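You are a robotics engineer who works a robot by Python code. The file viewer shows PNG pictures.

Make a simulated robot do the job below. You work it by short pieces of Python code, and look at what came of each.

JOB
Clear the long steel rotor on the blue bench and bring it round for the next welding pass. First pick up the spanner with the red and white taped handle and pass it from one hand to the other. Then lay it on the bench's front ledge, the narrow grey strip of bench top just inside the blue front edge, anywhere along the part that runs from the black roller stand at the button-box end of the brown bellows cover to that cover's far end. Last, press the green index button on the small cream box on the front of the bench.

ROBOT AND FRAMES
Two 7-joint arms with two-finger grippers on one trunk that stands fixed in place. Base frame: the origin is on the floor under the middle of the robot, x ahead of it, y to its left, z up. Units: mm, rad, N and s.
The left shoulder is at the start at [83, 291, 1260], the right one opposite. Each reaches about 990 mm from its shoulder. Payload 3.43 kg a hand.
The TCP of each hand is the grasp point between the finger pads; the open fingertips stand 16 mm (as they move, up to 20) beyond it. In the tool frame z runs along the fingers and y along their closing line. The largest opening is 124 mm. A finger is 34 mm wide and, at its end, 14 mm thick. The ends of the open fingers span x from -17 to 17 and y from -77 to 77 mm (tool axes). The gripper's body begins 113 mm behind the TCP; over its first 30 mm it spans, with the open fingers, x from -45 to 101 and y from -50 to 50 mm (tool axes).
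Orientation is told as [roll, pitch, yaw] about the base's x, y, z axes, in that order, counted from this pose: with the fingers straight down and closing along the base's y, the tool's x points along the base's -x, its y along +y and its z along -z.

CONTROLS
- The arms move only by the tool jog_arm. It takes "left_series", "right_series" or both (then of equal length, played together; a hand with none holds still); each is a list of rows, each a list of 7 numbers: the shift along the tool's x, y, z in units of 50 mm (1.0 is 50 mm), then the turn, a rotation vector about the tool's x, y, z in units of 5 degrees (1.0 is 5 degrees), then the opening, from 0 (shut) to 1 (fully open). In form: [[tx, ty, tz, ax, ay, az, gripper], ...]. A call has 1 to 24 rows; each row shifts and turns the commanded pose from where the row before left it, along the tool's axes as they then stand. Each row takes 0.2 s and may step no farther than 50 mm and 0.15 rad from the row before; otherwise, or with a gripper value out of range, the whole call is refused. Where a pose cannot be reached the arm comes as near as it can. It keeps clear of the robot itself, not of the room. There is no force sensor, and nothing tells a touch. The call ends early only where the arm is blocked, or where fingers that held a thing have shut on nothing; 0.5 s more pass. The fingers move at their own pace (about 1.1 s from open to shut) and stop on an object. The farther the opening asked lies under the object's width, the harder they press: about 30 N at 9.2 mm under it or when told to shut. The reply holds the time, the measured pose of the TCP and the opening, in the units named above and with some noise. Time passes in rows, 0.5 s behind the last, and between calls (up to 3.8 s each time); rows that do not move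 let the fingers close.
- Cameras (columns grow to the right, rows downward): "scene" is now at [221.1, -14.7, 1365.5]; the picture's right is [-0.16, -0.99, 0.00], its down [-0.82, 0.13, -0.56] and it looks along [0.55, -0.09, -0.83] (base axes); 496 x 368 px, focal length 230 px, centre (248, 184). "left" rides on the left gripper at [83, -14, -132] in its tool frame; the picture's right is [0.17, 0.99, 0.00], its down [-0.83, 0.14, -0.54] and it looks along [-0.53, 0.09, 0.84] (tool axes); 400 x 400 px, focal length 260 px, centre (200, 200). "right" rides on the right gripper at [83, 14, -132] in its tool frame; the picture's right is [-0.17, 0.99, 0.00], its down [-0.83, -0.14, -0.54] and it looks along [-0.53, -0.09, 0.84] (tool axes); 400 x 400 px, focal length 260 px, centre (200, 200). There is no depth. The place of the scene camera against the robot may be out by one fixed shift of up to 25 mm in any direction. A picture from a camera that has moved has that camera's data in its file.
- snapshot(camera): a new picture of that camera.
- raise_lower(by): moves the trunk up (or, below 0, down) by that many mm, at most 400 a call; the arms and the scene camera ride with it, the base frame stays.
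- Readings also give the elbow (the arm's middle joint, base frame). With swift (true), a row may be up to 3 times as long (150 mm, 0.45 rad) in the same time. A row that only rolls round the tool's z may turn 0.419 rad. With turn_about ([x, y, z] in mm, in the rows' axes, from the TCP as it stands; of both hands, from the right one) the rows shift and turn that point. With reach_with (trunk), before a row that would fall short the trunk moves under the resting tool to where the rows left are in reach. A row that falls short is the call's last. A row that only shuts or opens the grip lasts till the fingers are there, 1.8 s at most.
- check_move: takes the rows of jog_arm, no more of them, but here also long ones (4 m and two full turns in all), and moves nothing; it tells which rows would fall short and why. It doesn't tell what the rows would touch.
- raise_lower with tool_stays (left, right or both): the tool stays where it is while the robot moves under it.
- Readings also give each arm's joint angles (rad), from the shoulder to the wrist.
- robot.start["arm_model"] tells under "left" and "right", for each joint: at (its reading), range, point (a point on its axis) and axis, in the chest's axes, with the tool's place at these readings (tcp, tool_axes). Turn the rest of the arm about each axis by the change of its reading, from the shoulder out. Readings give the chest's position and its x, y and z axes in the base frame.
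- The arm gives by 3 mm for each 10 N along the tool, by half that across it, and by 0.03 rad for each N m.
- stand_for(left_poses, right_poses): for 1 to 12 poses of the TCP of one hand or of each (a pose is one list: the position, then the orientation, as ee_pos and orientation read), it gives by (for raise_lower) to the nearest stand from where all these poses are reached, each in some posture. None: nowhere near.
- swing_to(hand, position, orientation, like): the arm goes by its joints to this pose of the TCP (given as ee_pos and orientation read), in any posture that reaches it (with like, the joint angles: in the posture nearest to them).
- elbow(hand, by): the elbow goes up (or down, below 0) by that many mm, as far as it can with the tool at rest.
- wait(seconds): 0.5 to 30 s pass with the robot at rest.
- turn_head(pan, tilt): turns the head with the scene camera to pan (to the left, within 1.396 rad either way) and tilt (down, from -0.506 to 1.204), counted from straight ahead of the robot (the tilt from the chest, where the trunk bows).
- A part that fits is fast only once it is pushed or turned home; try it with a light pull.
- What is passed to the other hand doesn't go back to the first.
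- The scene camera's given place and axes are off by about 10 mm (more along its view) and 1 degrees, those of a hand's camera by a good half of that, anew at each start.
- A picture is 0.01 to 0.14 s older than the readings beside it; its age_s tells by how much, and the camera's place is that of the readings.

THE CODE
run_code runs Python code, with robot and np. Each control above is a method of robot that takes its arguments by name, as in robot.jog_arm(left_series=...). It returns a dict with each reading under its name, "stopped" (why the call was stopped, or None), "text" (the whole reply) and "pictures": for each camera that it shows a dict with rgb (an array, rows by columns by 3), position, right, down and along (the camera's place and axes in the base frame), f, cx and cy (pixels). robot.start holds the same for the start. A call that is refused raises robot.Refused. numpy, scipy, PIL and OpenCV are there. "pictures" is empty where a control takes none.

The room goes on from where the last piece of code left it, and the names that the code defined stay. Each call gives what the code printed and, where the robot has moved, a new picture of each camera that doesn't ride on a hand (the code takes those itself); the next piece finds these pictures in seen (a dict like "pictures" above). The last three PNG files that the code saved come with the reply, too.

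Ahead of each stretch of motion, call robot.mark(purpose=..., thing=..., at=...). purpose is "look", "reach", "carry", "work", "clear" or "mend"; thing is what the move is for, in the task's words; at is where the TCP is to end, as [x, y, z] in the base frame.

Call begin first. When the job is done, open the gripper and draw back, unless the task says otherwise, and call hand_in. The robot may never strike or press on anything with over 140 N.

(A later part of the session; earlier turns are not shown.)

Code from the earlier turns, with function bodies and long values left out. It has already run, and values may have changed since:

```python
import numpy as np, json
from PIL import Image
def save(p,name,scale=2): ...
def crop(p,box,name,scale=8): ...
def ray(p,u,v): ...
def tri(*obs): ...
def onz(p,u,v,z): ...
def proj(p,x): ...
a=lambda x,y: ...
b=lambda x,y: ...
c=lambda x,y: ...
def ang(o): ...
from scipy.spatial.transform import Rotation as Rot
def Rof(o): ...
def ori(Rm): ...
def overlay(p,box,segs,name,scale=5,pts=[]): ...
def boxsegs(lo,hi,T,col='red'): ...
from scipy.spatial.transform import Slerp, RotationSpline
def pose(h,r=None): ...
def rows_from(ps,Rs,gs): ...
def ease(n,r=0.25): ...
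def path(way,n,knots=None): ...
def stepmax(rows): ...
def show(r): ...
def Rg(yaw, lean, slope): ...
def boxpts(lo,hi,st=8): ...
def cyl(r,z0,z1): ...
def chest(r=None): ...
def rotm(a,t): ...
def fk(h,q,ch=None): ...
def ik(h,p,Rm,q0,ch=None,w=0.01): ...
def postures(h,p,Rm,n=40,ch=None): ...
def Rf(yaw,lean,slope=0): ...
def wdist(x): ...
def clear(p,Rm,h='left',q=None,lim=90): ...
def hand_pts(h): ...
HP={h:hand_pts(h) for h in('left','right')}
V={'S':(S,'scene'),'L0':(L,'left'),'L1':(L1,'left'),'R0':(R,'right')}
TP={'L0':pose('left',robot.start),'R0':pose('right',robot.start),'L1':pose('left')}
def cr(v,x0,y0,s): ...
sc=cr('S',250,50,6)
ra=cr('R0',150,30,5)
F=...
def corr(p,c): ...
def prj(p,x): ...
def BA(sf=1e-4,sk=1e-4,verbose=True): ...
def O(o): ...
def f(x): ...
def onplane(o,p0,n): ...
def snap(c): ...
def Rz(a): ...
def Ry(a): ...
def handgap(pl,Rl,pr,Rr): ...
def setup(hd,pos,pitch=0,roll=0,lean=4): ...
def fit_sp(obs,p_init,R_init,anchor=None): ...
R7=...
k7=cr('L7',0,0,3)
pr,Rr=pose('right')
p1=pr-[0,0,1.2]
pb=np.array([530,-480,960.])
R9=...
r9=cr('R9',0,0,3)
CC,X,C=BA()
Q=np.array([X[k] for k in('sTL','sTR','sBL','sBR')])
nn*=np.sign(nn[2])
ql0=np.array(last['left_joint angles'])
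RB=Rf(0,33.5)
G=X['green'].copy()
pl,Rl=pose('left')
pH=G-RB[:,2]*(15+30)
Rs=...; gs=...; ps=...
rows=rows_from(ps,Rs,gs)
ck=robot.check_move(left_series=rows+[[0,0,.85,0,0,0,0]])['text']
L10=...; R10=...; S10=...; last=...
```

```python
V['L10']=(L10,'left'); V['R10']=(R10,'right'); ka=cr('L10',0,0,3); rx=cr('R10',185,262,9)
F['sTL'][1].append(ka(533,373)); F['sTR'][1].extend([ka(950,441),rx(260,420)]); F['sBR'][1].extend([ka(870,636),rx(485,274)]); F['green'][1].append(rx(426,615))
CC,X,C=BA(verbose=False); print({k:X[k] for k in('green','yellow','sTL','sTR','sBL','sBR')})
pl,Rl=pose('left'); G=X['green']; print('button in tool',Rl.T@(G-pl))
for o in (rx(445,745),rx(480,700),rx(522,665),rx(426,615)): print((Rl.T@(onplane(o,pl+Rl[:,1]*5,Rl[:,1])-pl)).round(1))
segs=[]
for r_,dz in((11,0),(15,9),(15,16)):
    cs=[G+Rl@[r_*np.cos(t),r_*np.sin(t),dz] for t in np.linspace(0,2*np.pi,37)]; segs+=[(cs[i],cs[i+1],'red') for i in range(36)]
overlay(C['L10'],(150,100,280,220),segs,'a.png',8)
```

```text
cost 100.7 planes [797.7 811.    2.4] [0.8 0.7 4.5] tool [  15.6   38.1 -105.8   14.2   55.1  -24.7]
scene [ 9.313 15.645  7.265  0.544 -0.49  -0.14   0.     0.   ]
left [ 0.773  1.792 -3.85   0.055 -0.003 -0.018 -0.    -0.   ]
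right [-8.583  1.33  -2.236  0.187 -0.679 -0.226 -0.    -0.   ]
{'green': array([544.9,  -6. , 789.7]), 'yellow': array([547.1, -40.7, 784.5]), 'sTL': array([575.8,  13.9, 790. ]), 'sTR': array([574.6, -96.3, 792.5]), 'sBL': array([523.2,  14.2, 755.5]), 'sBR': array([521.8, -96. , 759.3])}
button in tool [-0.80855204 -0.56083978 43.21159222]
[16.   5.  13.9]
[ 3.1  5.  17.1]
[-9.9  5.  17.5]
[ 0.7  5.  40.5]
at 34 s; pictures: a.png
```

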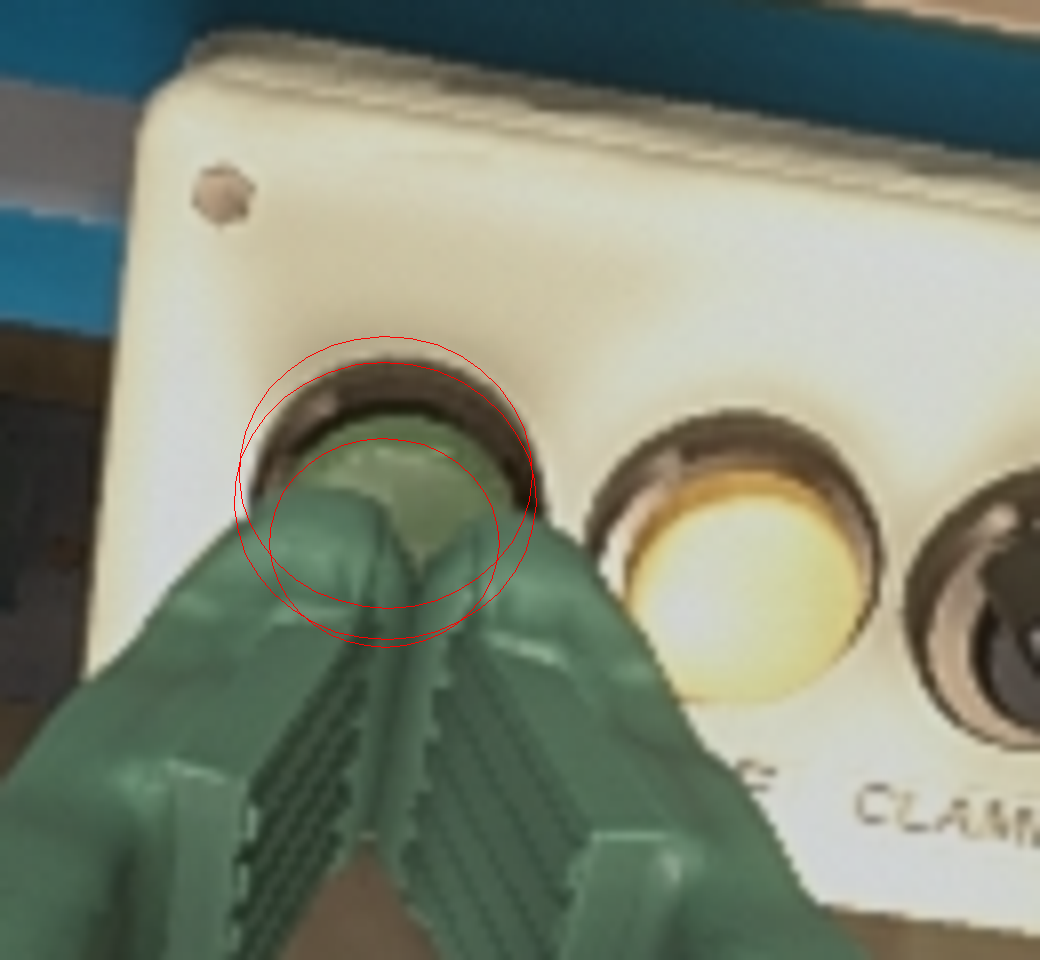

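```python
pl,Rl=pose('left'); steps=[5,9,9,5,3.5,2.5,1.5]; D=sum(steps)
rows=[[-.3*s/D/50,0,s/50,0,0,0,0] for s in steps]
robot.mark(purpose='work',thing='green index button',at=(pl+Rl[:,2]*D).tolist())
last=robot.jog_arm(left_series=rows); show(last)
p2,R2=pose('left'); went=Rl.T@(p2-pl); print('went',went,'of',D)
R11=snap('right'); S11=snap('scene'); L11=snap('left')
def chg(a,b):
    import cv2
    g=lambda p:cv2.GaussianBlur(np.asarray(p['rgb']).astype(np.float32).mean(2),(3,3),0)[0:100,0:440]
    x,y=g(a),g(b); return int((np.abs(x-y*x.mean()/y.mean())>30).sum())
c=chg(S10,S11); print('changed px',c)
crop(R11,(185,262,285,385),'a.png',8)
if c>25 or D-went[2]>2.5:
    pe=pl-Rl[:,2]*85
    rows=rows_from(*path([(p2,R2,0),(pl-Rl[:,2]*5,R2,0),(pe,R2,1)],10))
    robot.mark(purpose='clear',thing='green index button',at=pe.tolist())
    last=robot.jog_arm(left_series=rows); show(last)
    L12=snap('left'); save(L12,'b.png',2); S12=snap('scene'); save(S12,'c.png',3); print(chg(S10,S12),chg(S11,S12))
else:
    save(L11,'b.png',2); save(S11,'c.png',3)
```

```text
stopped None t 35.1
left [537.9, -6.2, 801.3] [-0.001, 0.589, 3.135] 0.0 [0.969, 0.066, -0.902, 1.777, -0.817, -1.667, -1.431] [266.0, 291.8, 919.4]
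right [530.2, -479.1, 962.3] [-0.022, -0.045, 1.589] 121.6 [-0.494, 2.103, 0.838, 1.796, -1.229, 0.234, 0.679] [278.9, -613.2, 1357.3]
chest [64.1, 0.7, 1270.7] [-417.0, 174.0]
went [-0.1969857  -0.37536903 29.67676355] of 35.5
changed px 857
stopped None t 38.4
left [477.2, -6.2, 893.3] [-0.001, 0.586, 3.14] 124.0 [0.909, 0.031, -0.962, 2.089, -0.375, -1.972, -1.841] [245.3, 276.9, 909.6]
right [530.8, -479.9, 962.1] [-0.021, -0.047, 1.59] 121.6 [-0.492, 2.103, 0.838, 1.796, -1.229, 0.234, 0.679] [278.9, -613.2, 1357.3]
chest [65.9, -0.0, 1270.8] [-417.0, 174.0]
929 1153
at 38 s; pictures: scene, a.png, b.png, c.png
```

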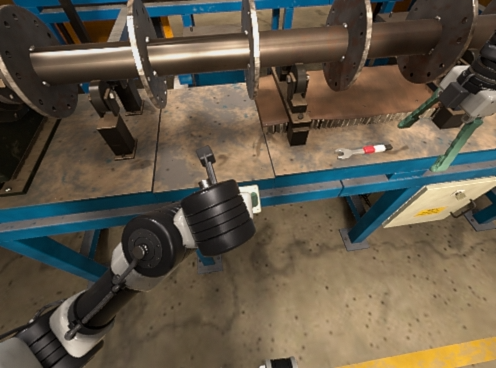

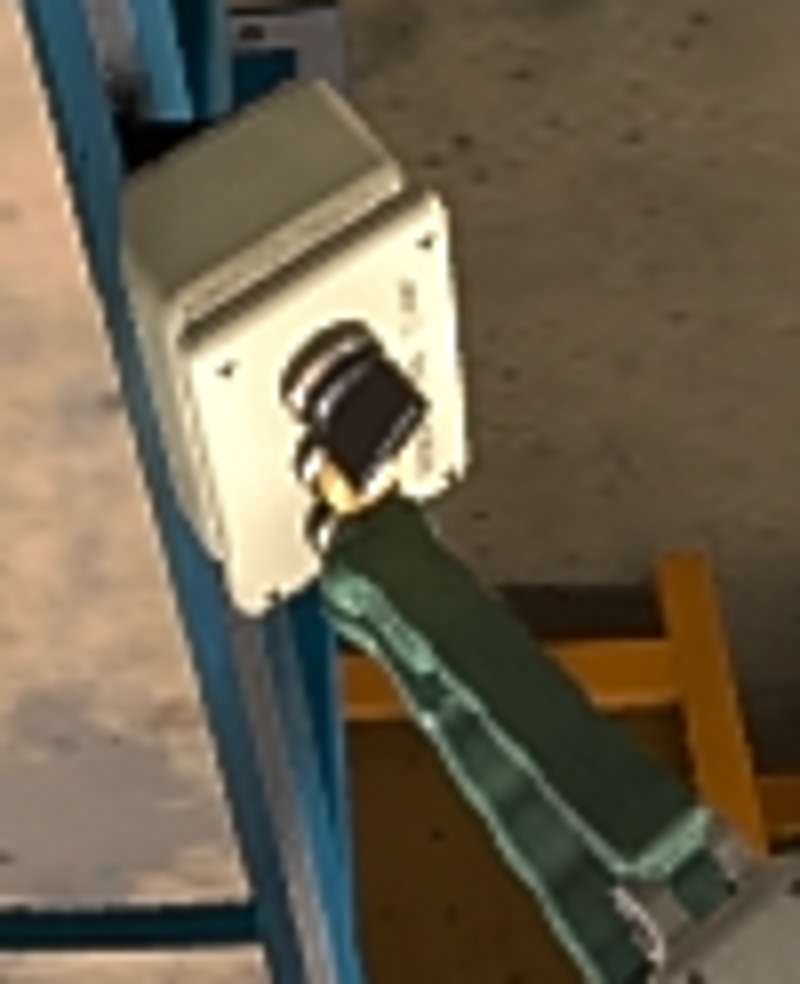

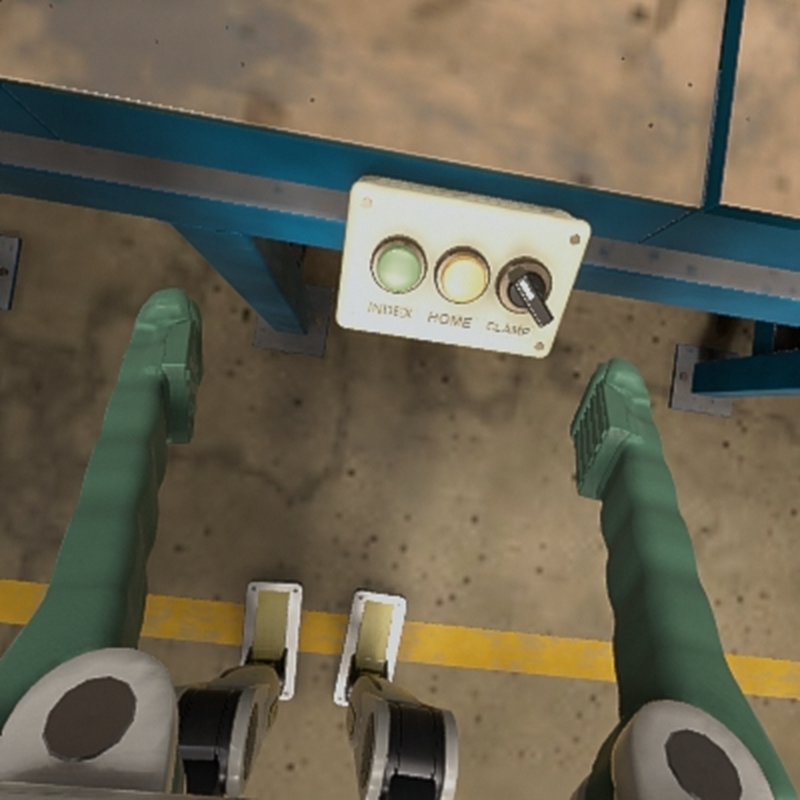

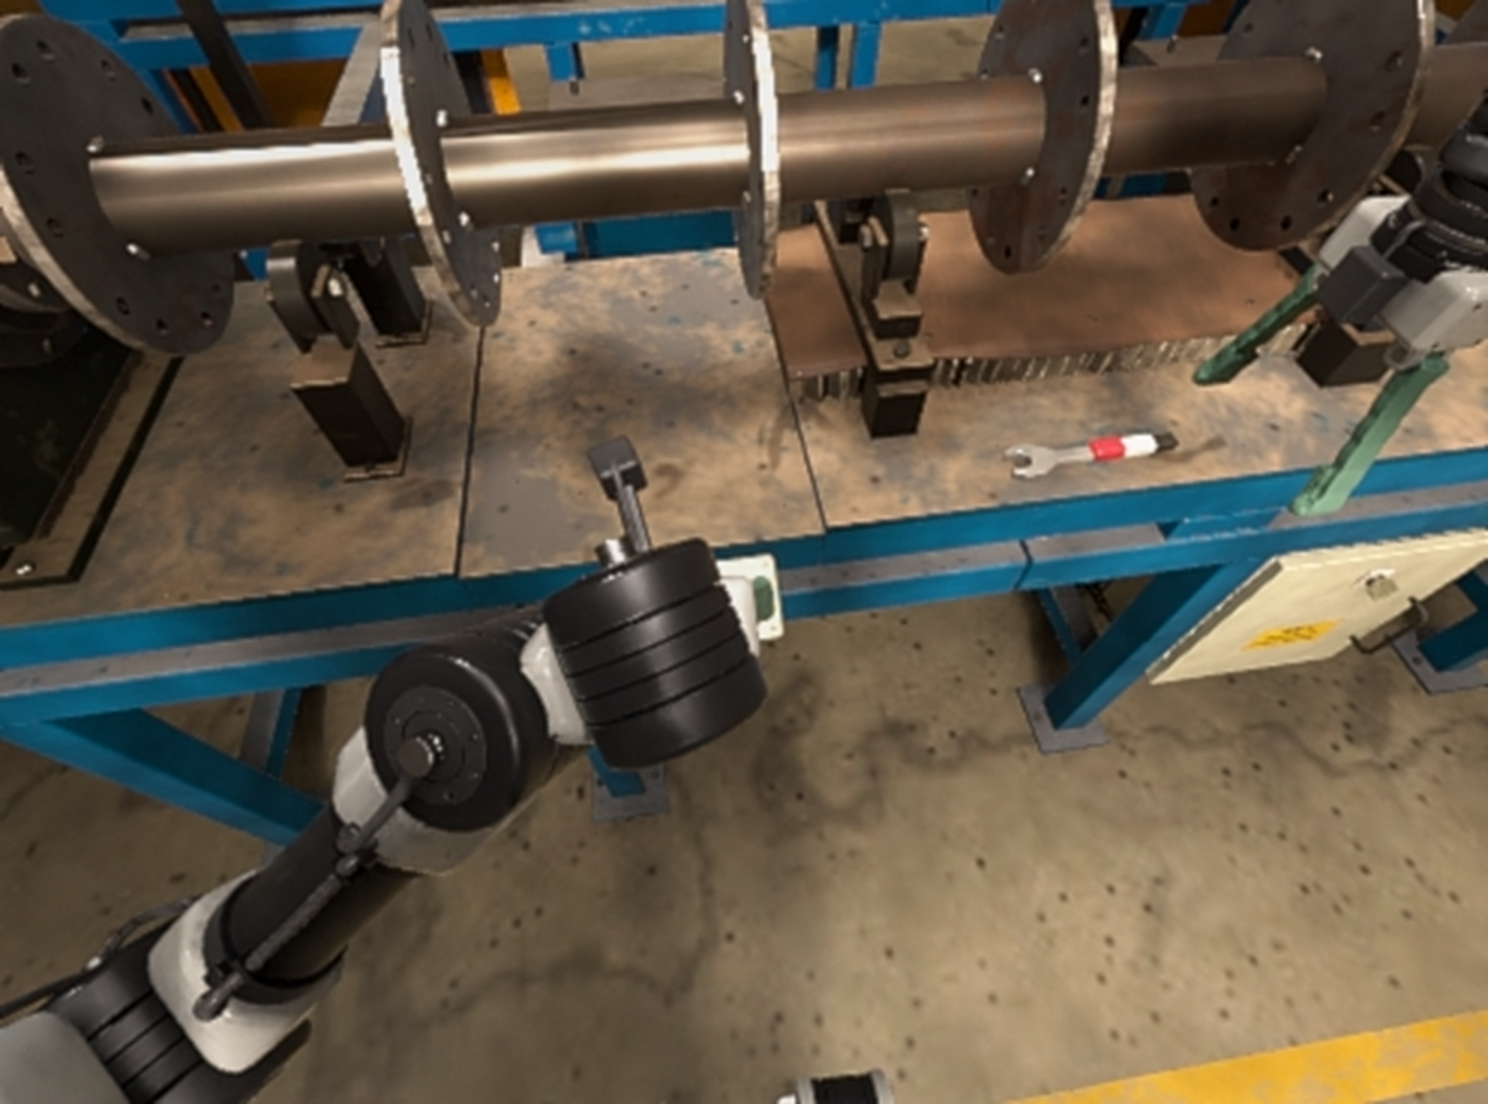

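```python
S13=snap('scene'); last=robot.wait(seconds=1.0); S14=snap('scene'); print(last['t'],chg(S12,S13),chg(S13,S14))
im=np.vstack([np.asarray(p['rgb'])[0:170] for p in (S10,S12,S14)]).astype(np.uint8)
Image.fromarray(im).resize((992,1020),Image.LANCZOS).save('a.png')
```

```text
39.4 0 7
at 39 s; pictures: scene, a.png
```

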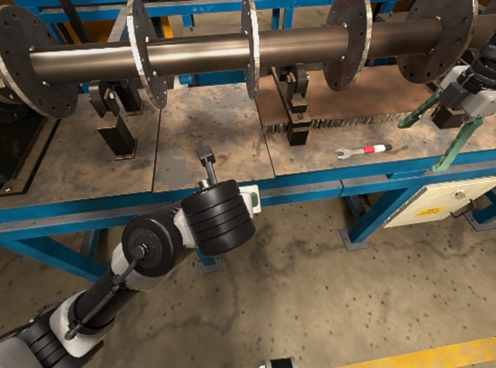

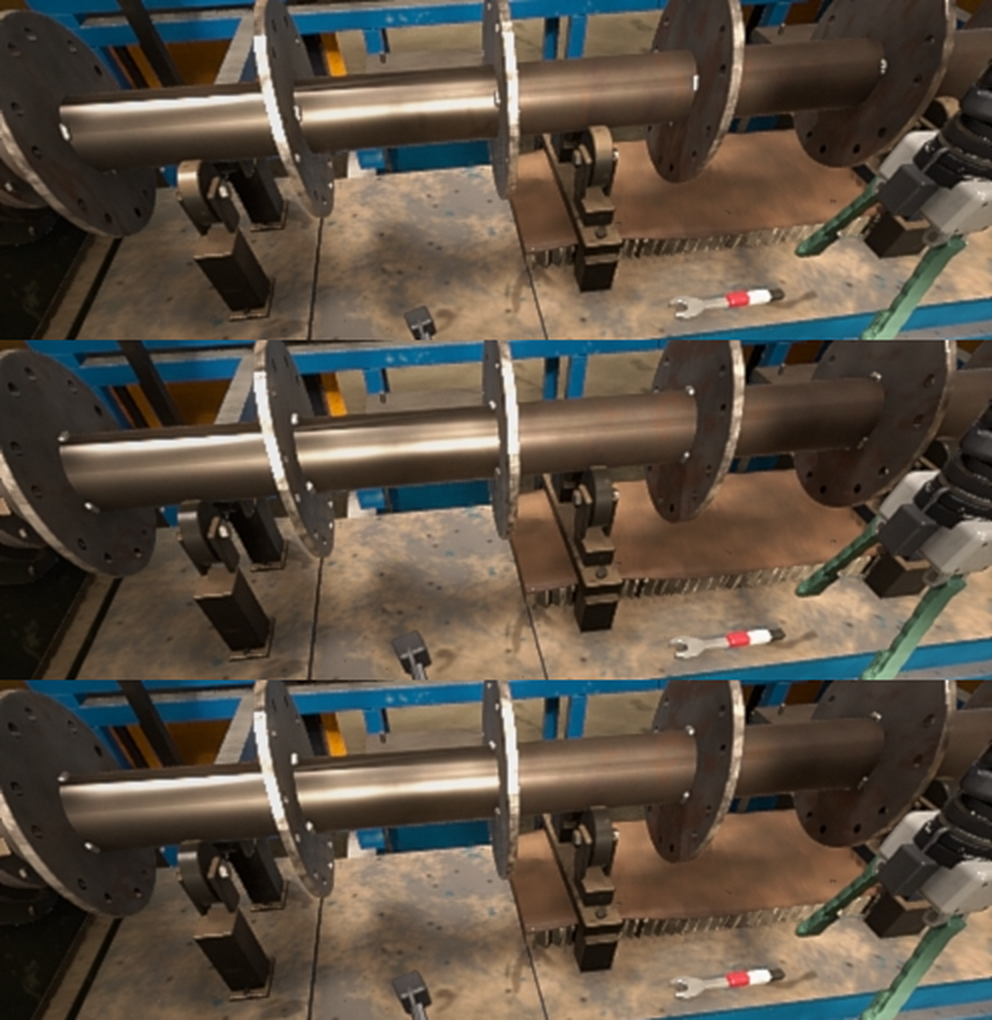

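Request:
hand_in()

```text
Handed in.
```

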